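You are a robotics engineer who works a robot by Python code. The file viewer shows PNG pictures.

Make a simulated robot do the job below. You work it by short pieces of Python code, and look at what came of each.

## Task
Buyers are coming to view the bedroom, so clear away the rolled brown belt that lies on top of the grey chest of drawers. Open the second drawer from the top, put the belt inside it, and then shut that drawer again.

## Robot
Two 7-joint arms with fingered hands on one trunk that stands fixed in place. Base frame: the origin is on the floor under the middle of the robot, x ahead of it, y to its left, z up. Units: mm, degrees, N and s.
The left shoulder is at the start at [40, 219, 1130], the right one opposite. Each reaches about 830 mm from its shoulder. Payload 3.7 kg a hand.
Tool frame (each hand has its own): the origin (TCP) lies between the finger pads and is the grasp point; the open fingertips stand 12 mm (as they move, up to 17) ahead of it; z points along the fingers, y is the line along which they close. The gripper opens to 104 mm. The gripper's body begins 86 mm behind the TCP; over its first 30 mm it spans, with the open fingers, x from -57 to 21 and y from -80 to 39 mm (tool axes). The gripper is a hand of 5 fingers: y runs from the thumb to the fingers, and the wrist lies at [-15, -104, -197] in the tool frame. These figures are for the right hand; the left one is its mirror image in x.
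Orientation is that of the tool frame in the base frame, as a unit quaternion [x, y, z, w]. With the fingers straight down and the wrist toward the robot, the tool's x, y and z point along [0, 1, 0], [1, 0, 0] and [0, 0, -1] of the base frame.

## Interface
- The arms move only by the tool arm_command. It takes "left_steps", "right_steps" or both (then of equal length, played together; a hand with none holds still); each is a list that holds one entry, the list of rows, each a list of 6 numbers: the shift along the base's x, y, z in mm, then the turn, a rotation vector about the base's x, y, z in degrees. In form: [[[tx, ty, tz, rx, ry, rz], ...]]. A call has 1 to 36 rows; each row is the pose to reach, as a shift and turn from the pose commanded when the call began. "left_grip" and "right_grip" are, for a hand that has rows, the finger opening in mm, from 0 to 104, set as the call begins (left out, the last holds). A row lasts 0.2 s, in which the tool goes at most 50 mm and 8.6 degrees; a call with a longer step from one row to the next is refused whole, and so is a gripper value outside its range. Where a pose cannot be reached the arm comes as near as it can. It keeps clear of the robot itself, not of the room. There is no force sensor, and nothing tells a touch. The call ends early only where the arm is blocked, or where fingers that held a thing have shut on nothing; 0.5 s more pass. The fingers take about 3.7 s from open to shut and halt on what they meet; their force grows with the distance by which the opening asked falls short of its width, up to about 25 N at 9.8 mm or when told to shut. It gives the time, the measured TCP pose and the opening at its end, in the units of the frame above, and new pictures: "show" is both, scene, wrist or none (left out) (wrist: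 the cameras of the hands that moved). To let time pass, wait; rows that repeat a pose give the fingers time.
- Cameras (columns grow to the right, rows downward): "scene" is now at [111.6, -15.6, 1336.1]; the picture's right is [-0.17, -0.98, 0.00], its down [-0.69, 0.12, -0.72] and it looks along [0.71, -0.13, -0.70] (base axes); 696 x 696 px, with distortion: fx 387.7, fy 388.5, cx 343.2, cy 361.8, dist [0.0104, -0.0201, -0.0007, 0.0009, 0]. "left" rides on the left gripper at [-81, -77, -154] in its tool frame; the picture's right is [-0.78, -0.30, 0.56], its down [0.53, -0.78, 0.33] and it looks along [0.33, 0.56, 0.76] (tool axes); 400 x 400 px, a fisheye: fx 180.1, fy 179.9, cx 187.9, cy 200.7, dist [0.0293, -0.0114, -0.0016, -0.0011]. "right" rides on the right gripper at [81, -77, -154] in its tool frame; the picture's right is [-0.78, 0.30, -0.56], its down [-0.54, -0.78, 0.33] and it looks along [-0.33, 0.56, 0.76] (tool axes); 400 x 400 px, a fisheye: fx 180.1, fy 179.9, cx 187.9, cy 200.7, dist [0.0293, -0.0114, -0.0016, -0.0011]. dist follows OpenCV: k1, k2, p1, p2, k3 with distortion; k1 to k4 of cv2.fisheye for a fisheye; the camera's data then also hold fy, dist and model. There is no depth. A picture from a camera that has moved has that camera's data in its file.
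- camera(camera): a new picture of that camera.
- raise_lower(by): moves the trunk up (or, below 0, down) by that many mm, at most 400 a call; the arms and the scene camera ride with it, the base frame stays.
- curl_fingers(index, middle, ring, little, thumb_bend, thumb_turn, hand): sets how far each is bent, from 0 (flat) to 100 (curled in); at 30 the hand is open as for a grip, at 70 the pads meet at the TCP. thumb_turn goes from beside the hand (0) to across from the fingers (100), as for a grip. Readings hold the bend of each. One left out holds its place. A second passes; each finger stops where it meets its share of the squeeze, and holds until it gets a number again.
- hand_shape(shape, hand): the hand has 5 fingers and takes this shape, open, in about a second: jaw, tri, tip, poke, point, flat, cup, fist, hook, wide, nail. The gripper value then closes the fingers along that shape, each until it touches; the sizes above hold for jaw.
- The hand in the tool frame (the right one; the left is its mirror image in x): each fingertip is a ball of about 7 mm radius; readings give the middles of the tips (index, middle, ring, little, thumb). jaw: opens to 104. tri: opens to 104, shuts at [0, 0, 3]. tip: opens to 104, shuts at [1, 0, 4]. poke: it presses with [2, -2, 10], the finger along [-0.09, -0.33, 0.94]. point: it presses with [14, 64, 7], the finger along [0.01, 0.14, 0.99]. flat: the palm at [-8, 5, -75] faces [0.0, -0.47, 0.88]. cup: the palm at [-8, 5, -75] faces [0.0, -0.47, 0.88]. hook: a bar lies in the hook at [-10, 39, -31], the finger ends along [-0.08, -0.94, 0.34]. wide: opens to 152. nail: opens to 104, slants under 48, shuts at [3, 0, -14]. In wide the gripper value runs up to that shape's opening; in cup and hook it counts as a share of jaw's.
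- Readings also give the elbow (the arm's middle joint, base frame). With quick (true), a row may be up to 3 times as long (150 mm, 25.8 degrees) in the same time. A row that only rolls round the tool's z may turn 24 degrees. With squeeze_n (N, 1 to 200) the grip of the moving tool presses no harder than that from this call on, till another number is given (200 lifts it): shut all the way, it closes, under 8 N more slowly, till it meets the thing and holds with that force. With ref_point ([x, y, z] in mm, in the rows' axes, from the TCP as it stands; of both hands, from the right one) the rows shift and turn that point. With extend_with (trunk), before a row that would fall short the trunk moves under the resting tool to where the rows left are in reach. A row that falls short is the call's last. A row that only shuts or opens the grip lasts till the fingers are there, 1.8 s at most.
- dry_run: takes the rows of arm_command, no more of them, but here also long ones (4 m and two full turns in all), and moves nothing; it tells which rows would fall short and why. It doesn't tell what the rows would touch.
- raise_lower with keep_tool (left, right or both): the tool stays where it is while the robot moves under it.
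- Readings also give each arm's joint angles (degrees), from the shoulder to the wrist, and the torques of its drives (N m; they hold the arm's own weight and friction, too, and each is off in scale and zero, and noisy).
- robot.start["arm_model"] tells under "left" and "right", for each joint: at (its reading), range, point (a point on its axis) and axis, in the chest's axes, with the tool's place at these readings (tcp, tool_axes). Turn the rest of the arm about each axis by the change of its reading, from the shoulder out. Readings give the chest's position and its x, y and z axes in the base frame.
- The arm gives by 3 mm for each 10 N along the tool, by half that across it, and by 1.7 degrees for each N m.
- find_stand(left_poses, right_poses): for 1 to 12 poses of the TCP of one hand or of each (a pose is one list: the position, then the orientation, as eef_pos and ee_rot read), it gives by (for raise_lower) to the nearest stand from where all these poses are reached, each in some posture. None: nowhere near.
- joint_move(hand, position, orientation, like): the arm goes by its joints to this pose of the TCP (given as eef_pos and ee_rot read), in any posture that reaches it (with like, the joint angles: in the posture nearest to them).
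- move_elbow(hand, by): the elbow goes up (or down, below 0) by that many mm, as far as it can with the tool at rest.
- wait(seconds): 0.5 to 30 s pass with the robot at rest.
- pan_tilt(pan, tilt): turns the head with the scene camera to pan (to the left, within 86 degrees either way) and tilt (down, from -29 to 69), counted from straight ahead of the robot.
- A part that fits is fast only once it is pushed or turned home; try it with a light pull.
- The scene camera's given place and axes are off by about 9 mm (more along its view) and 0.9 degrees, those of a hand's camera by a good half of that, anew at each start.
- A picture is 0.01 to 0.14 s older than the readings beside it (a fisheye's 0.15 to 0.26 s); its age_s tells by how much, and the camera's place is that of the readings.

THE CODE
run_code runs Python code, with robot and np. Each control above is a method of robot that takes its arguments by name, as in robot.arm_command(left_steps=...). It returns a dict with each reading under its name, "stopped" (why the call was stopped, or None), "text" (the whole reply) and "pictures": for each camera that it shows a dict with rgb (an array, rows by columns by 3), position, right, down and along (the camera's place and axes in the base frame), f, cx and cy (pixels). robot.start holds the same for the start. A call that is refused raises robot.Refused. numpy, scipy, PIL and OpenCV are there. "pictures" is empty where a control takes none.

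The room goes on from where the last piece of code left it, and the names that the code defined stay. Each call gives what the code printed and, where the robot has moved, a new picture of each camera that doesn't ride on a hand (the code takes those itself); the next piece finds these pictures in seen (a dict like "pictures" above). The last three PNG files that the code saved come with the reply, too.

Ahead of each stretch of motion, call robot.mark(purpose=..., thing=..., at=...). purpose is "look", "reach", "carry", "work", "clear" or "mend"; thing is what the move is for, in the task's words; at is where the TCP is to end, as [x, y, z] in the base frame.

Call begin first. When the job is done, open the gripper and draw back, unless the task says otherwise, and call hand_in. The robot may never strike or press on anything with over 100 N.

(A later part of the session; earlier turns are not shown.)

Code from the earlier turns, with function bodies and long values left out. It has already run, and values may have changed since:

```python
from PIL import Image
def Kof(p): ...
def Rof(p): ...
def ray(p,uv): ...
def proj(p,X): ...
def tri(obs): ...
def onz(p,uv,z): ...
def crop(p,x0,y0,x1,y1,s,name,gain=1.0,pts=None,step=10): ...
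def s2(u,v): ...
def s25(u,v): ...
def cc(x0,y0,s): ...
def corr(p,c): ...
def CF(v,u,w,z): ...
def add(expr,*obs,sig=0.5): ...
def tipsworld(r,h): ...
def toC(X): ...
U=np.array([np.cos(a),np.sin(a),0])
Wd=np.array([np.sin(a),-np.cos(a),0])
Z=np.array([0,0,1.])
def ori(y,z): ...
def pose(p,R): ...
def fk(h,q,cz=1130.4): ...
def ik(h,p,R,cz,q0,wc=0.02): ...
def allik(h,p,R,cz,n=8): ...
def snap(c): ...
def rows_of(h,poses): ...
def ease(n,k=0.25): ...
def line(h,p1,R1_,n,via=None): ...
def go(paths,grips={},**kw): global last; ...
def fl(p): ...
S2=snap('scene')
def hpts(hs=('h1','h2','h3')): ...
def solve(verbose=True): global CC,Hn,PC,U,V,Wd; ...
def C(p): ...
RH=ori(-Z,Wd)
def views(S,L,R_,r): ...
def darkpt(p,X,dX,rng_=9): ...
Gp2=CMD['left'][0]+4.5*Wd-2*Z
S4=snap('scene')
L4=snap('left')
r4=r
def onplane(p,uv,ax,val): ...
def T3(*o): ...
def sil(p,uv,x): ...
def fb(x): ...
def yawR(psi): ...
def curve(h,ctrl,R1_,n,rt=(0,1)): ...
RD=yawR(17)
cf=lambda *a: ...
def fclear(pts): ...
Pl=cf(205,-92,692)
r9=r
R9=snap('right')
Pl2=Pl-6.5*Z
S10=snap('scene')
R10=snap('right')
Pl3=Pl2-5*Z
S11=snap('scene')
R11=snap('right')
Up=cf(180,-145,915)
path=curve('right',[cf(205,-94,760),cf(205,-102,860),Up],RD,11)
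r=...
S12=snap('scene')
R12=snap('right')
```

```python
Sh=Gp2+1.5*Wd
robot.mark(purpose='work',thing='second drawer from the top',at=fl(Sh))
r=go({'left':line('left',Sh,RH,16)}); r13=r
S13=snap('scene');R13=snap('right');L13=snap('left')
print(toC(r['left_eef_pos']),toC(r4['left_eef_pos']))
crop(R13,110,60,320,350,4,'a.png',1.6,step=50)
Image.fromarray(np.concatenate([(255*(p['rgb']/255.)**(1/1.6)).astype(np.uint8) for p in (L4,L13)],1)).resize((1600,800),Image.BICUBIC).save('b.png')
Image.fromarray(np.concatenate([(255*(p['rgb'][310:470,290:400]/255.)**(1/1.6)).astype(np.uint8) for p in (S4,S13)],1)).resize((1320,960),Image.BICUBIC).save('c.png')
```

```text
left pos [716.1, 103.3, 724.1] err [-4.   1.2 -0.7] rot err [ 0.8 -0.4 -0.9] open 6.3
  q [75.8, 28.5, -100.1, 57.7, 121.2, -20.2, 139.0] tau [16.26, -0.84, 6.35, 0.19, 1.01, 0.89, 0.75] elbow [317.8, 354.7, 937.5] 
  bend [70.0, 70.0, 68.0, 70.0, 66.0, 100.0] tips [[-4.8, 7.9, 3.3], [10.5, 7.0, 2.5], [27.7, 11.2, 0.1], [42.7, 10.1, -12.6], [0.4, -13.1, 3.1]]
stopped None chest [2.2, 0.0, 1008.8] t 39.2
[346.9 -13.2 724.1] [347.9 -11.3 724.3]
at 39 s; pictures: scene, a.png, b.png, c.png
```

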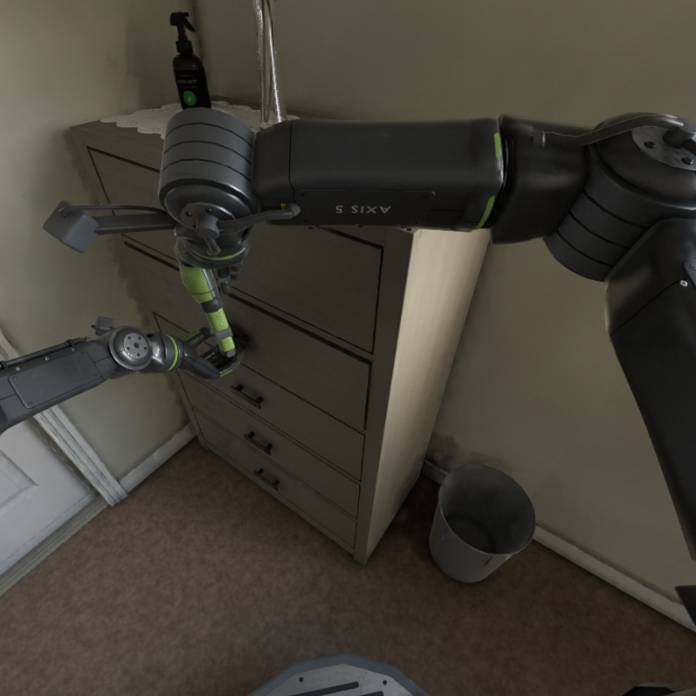

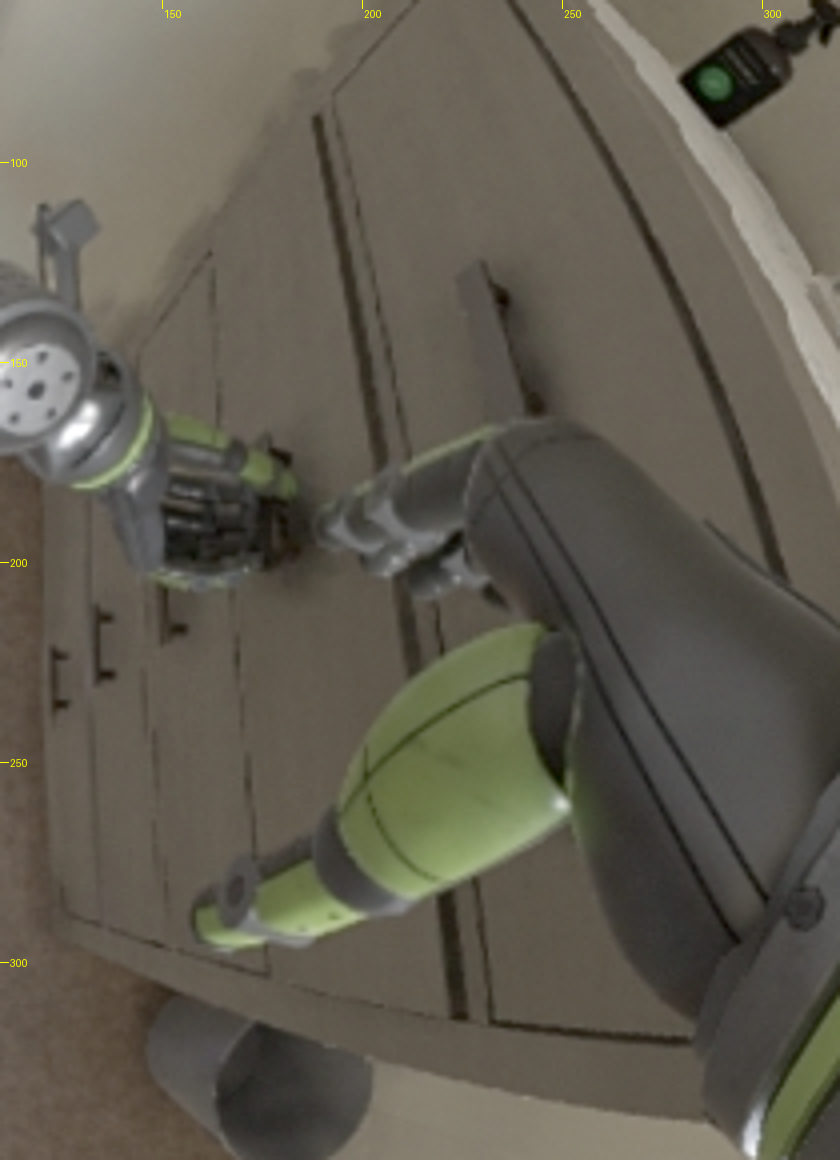

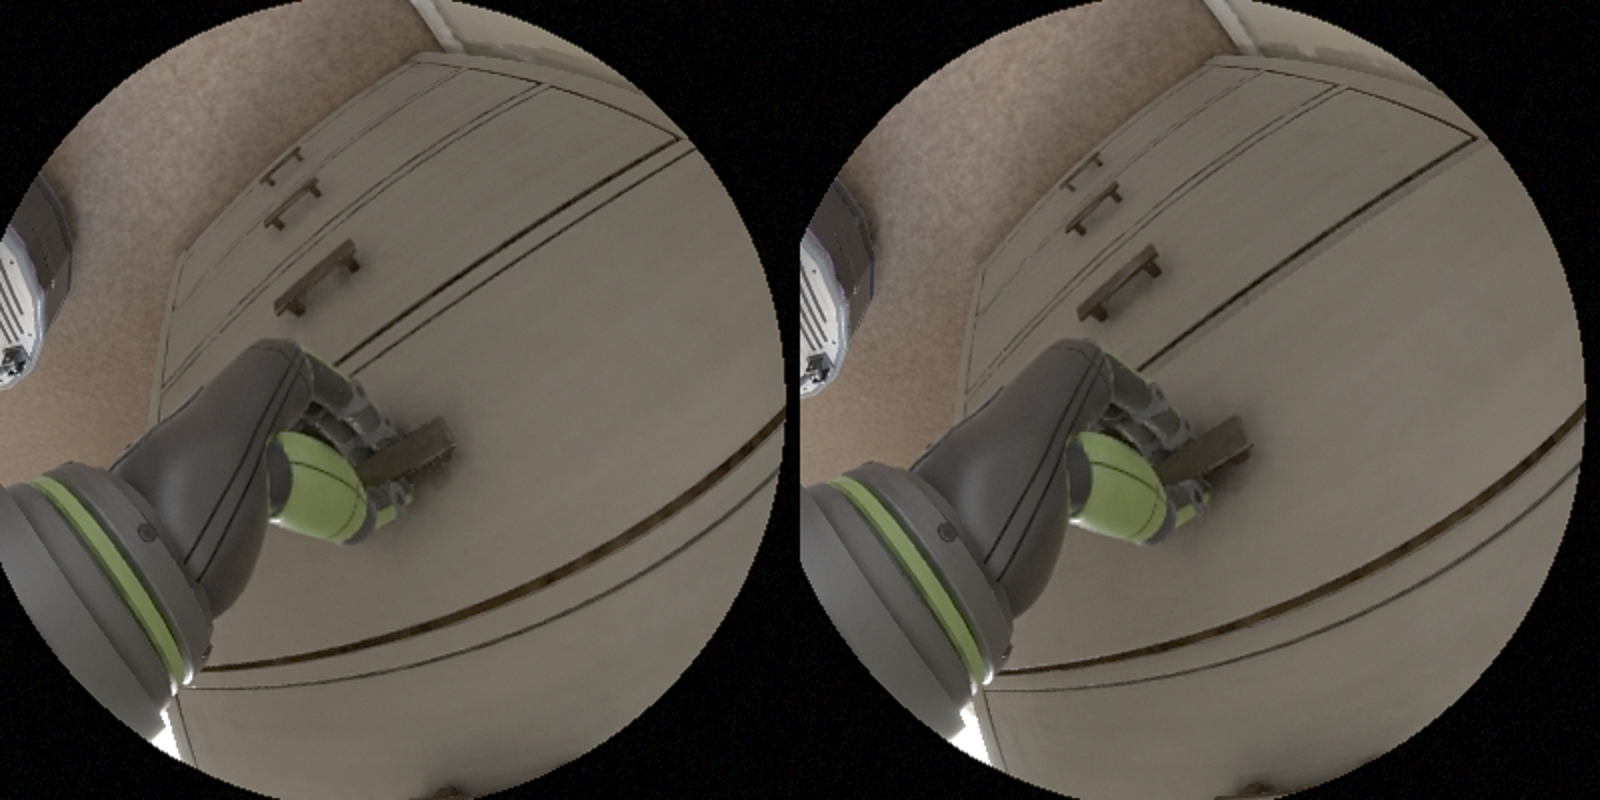

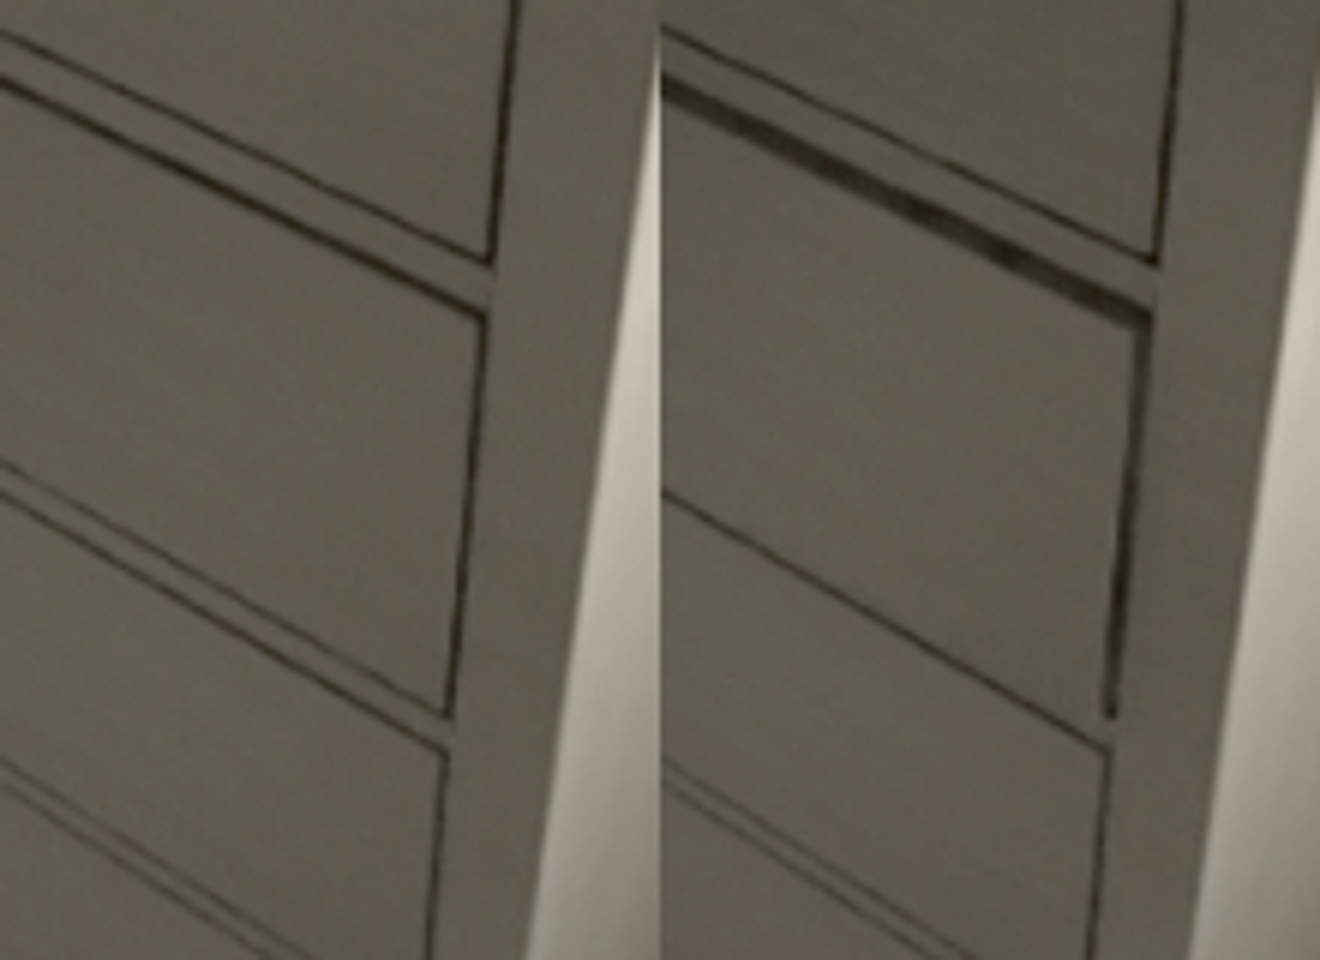

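```python
Sh2=Sh+4.5*Wd
robot.mark(purpose='work',thing='second drawer from the top',at=fl(Sh2))
r=go({'left':line('left',Sh2,RH,2)}); r14=r
S14=snap('scene');R14=snap('right');L14=snap('left')
print(toC(r['left_eef_pos']))
Image.fromarray(np.concatenate([(255*(p['rgb']/255.)**(1/1.6)).astype(np.uint8) for p in (L4,L14)],1)).resize((1600,800),Image.BICUBIC).save('b.png')
Image.fromarray(np.concatenate([(255*(p['rgb'][310:470,290:400]/255.)**(1/1.6)).astype(np.uint8) for p in (S2,S14)],1)).resize((1320,960),Image.BICUBIC).save('c.png')
```

```text
left pos [718.0, 101.8, 723.8] err [-5.3  2.8 -1. ] rot err [ 0.9 -0.4 -1. ] open 6.7
  q [75.6, 27.8, -99.7, 56.7, 121.3, -20.7, 138.6] tau [17.72, -0.6, 6.25, 0.37, 0.9, 1.33, 0.92] elbow [321.0, 347.6, 935.0] 
  bend [70.0, 70.0, 68.0, 70.0, 66.0, 100.0] tips [[-4.8, 7.9, 3.3], [10.5, 7.0, 2.5], [27.7, 11.2, 0.1], [42.7, 10.1, -12.6], [0.3, -12.3, 2.7]]
stopped None chest [2.3, 0.1, 1008.7] t 40.1
[347.2 -10.8 723.8]
at 40 s; pictures: scene, b.png, c.png
```

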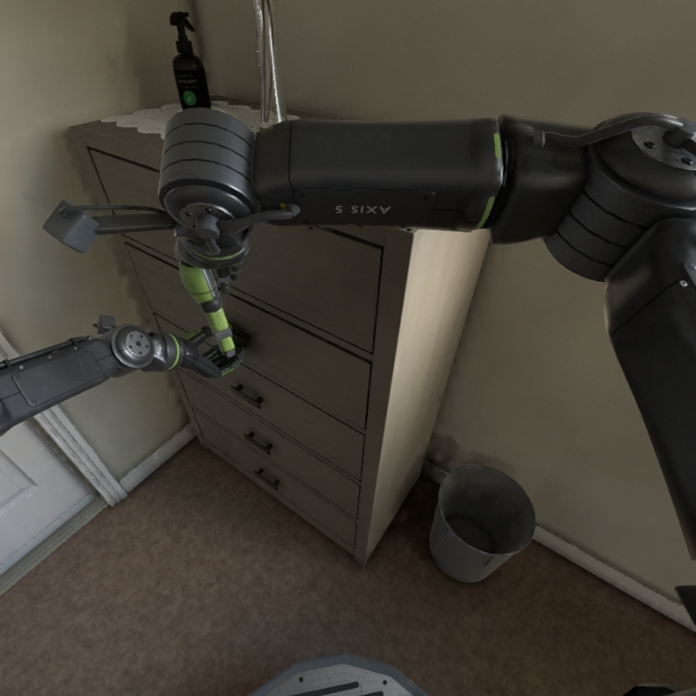

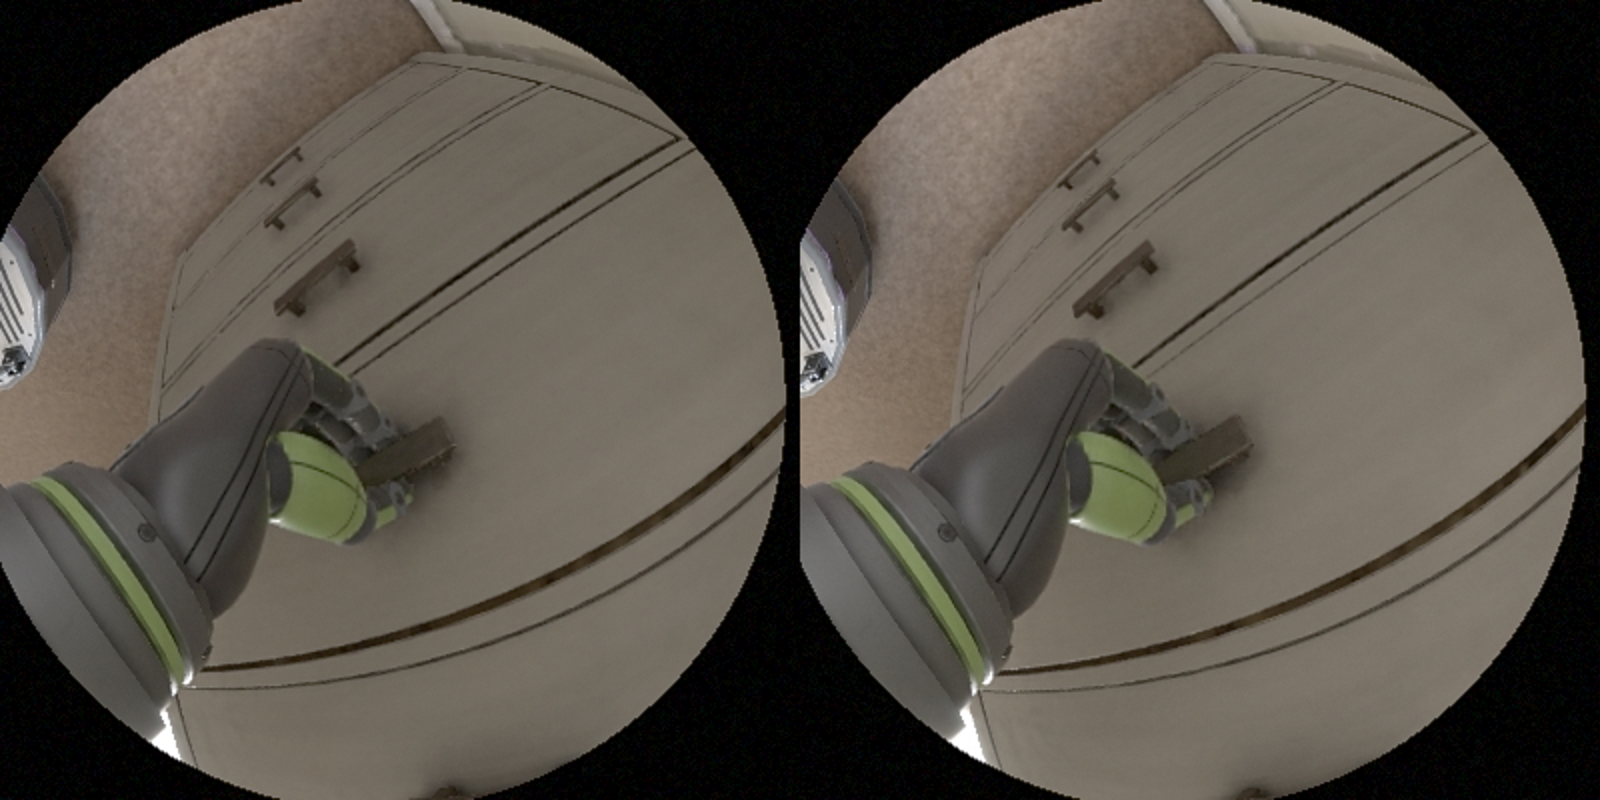

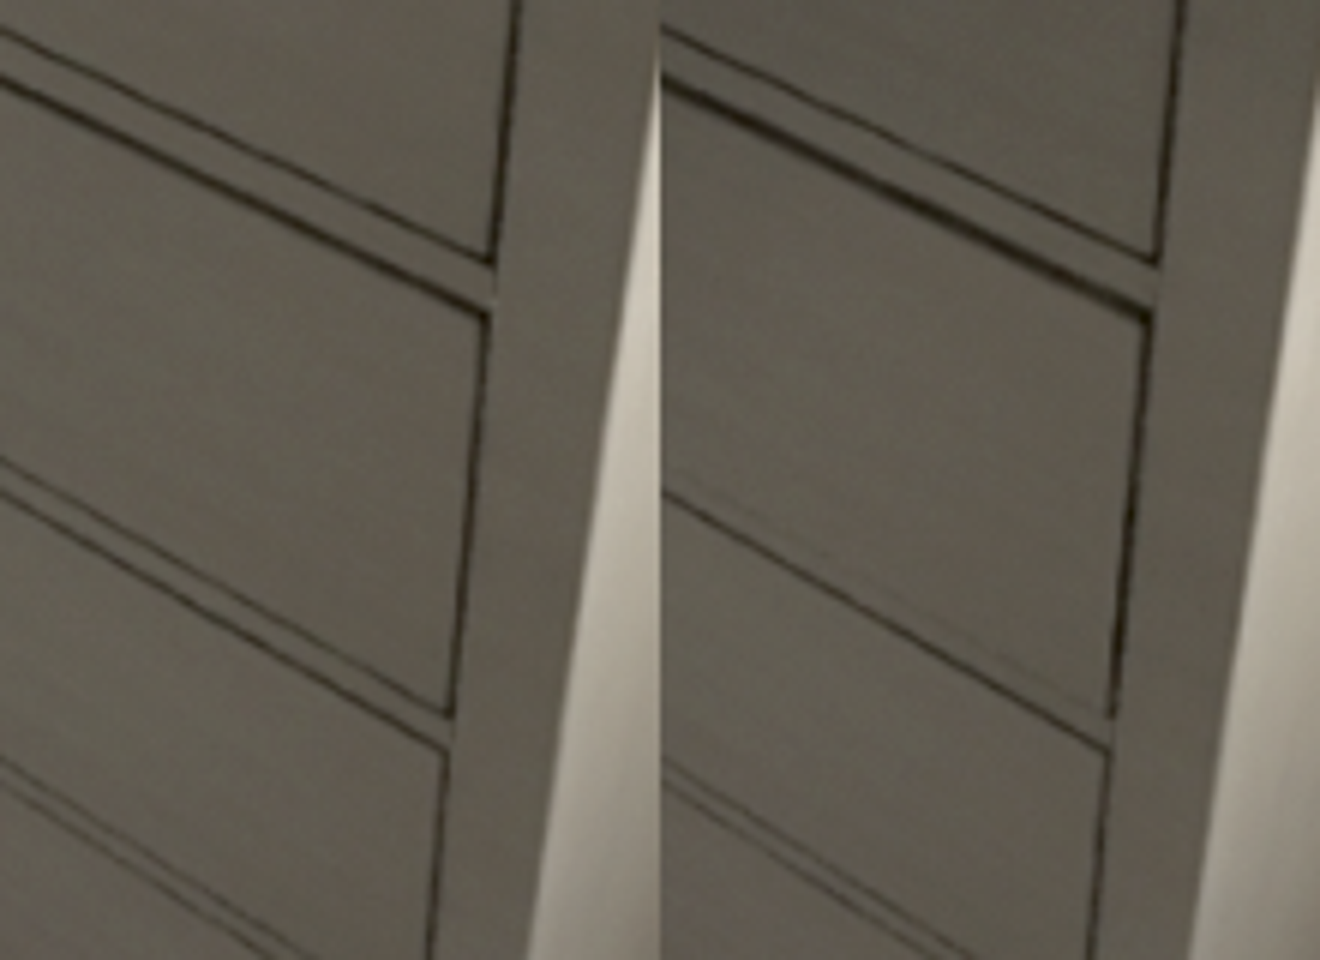

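```python
Sh3=Sh2+2*Wd
robot.mark(purpose='work',thing='second drawer from the top',at=fl(Sh3))
r=go({'left':[(Sh3,RH)]})
Out=Gp2-150*Wd+20*U
robot.mark(purpose='clear',thing='handle of the second drawer from the top',at=fl(Out))
r=go({'left':[(Sh3-t*Wd,RH) for t in (2,4,5.5,6.5,7.5,8.5)]},{'left':60})
if r['left_opening']>35:
    r=go({'left':line('left',Out,RH,8)},{'left':104})
r15=r
S15=snap('scene');R15=snap('right');L15=snap('left')
Image.fromarray(np.concatenate([(255*(p['rgb']/255.)**(1/1.6)).astype(np.uint8) for p in (L15,R15)],1)).resize((1600,800),Image.BICUBIC).save('b.png')
Image.fromarray(np.concatenate([(255*(p['rgb'][310:470,290:400]/255.)**(1/1.6)).astype(np.uint8) for p in (S2,S15)],1)).resize((1320,960),Image.BICUBIC).save('c.png')
```

```text
left pos [718.4, 100.4, 724.5] err [-6.3  2.8 -0.3] rot err [ 0.7 -0.3 -0.9] open 6.4
  q [75.3, 27.3, -99.1, 55.7, 121.6, -21.2, 138.0] tau [16.24, -0.38, 5.8, -0.32, 0.93, 1.12, 0.85] elbow [320.8, 347.3, 931.7] 
  bend [70.0, 70.0, 68.0, 70.0, 66.0, 100.0] tips [[-4.8, 7.9, 3.3], [10.4, 8.2, 2.8], [27.7, 11.2, 0.1], [42.7, 10.1, -12.6], [1.0, -13.1, 3.3]]
stopped None chest [1.8, 0.2, 1008.8] t 40.8
left pos [716.5, 103.4, 724.5] err [-2.1 -0.1 -0.3] rot err [-0.1  0.2  0.1] open 58.7
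  q [76.1, 28.5, -100.6, 58.2, 120.9, -19.5, 141.1] tau [16.96, 0.66, 4.91, 0.34, 0.14, 0.81, 0.17] elbow [316.5, 351.6, 934.3] 
  bend [47.0, 47.0, 47.0, 47.0, 48.0, 100.0] tips [[-6.2, 37.3, 4.0], [10.8, 37.7, 4.6], [26.8, 38.2, 0.3], [43.7, 39.0, -13.6], [-0.5, -38.2, 3.2]]
stopped None chest [2.7, -0.1, 1008.7] t 43.1
left pos [623.8, 222.7, 725.3] err [-1.9  0.3  0.5] rot err [-0.1  0.1  0.2] open 99.2
  q [74.1, 54.7, -100.2, 83.2, 120.9, -17.4, 135.2] tau [12.16, 2.45, 6.27, 0.99, 0.36, 0.56, 0.12] elbow [230.8, 466.7, 954.9] 
  bend [30.0, 30.0, 30.0, 30.0, 33.0, 97.0] tips [[-5.9, 58.0, 3.2], [11.0, 58.7, 3.5], [27.1, 59.3, 1.1], [42.8, 56.8, -18.3], [-0.6, -58.8, 1.8]]
stopped None chest [2.3, 1.4, 1009.2] t 45.0
at 45 s; pictures: scene, b.png, c.png
```

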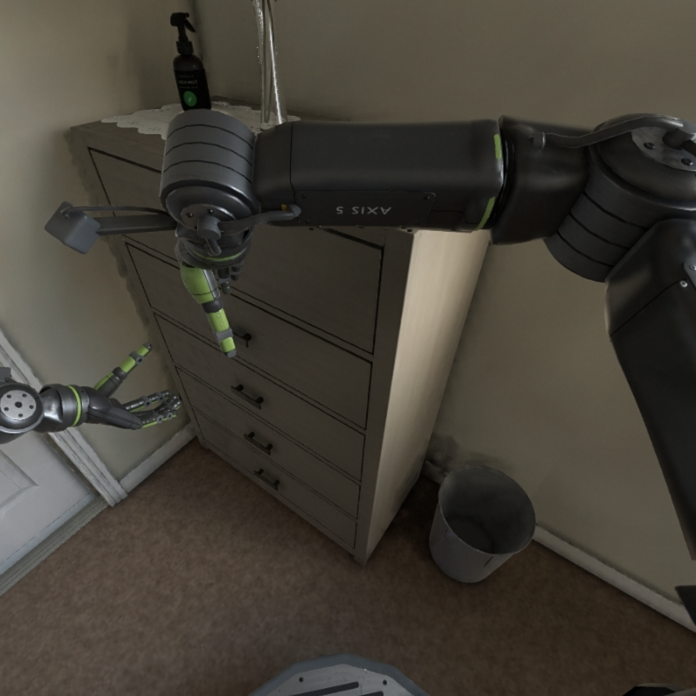

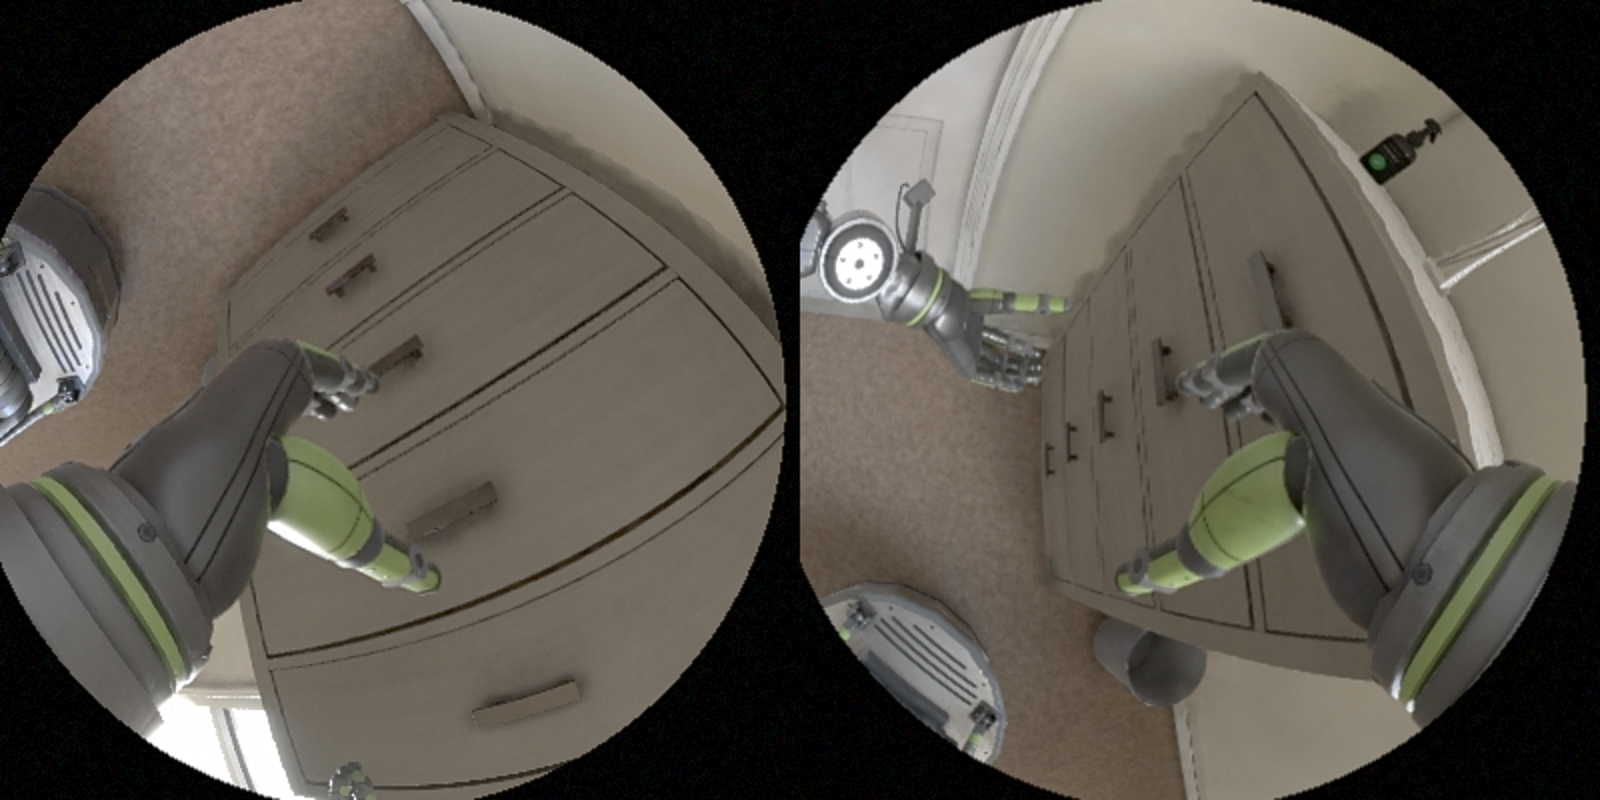

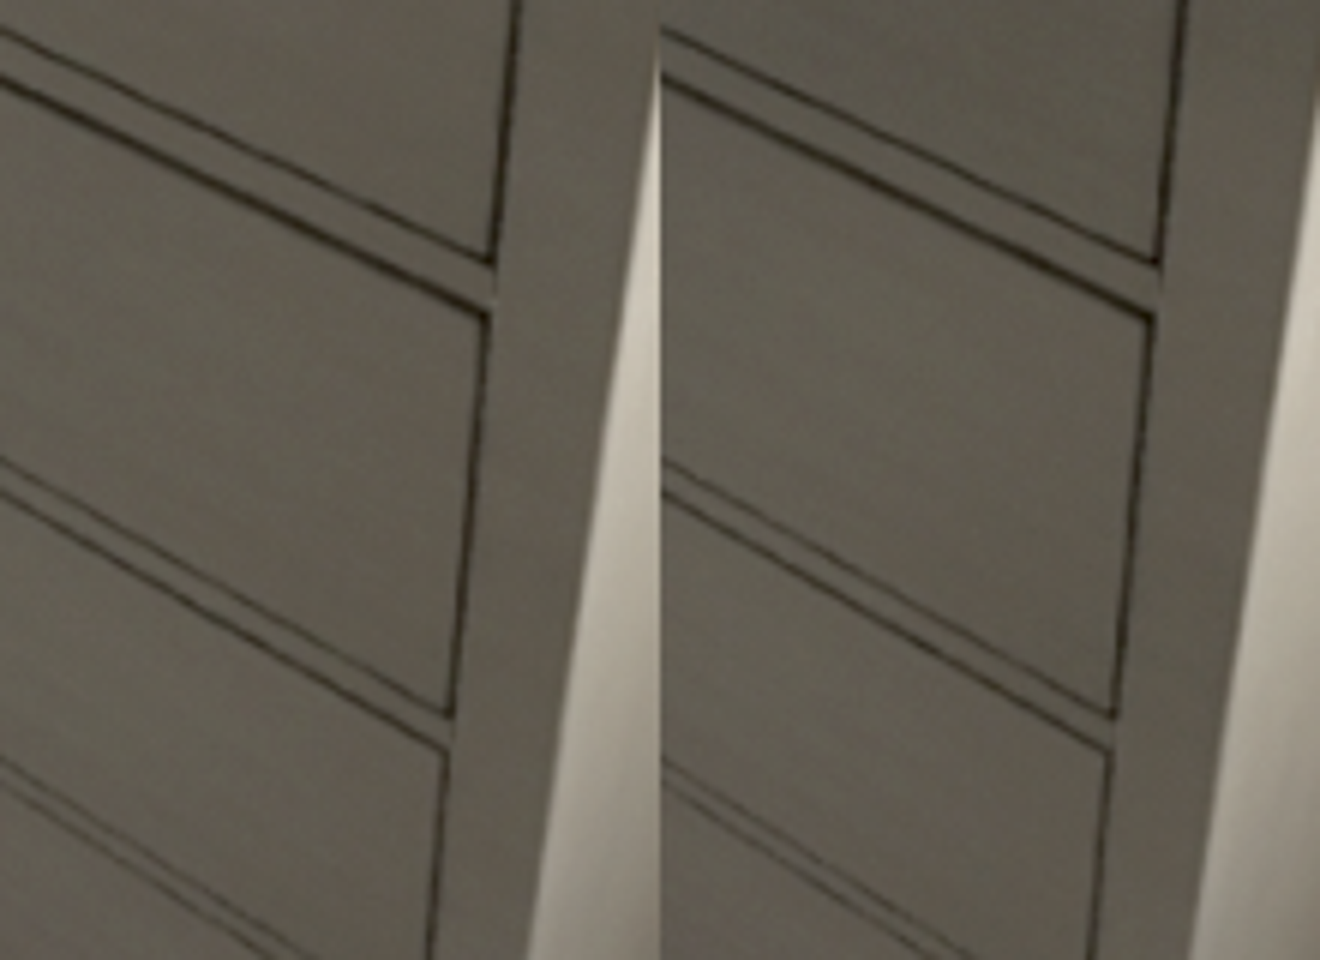

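Request:
hand_in()

```text
Handed in.
```

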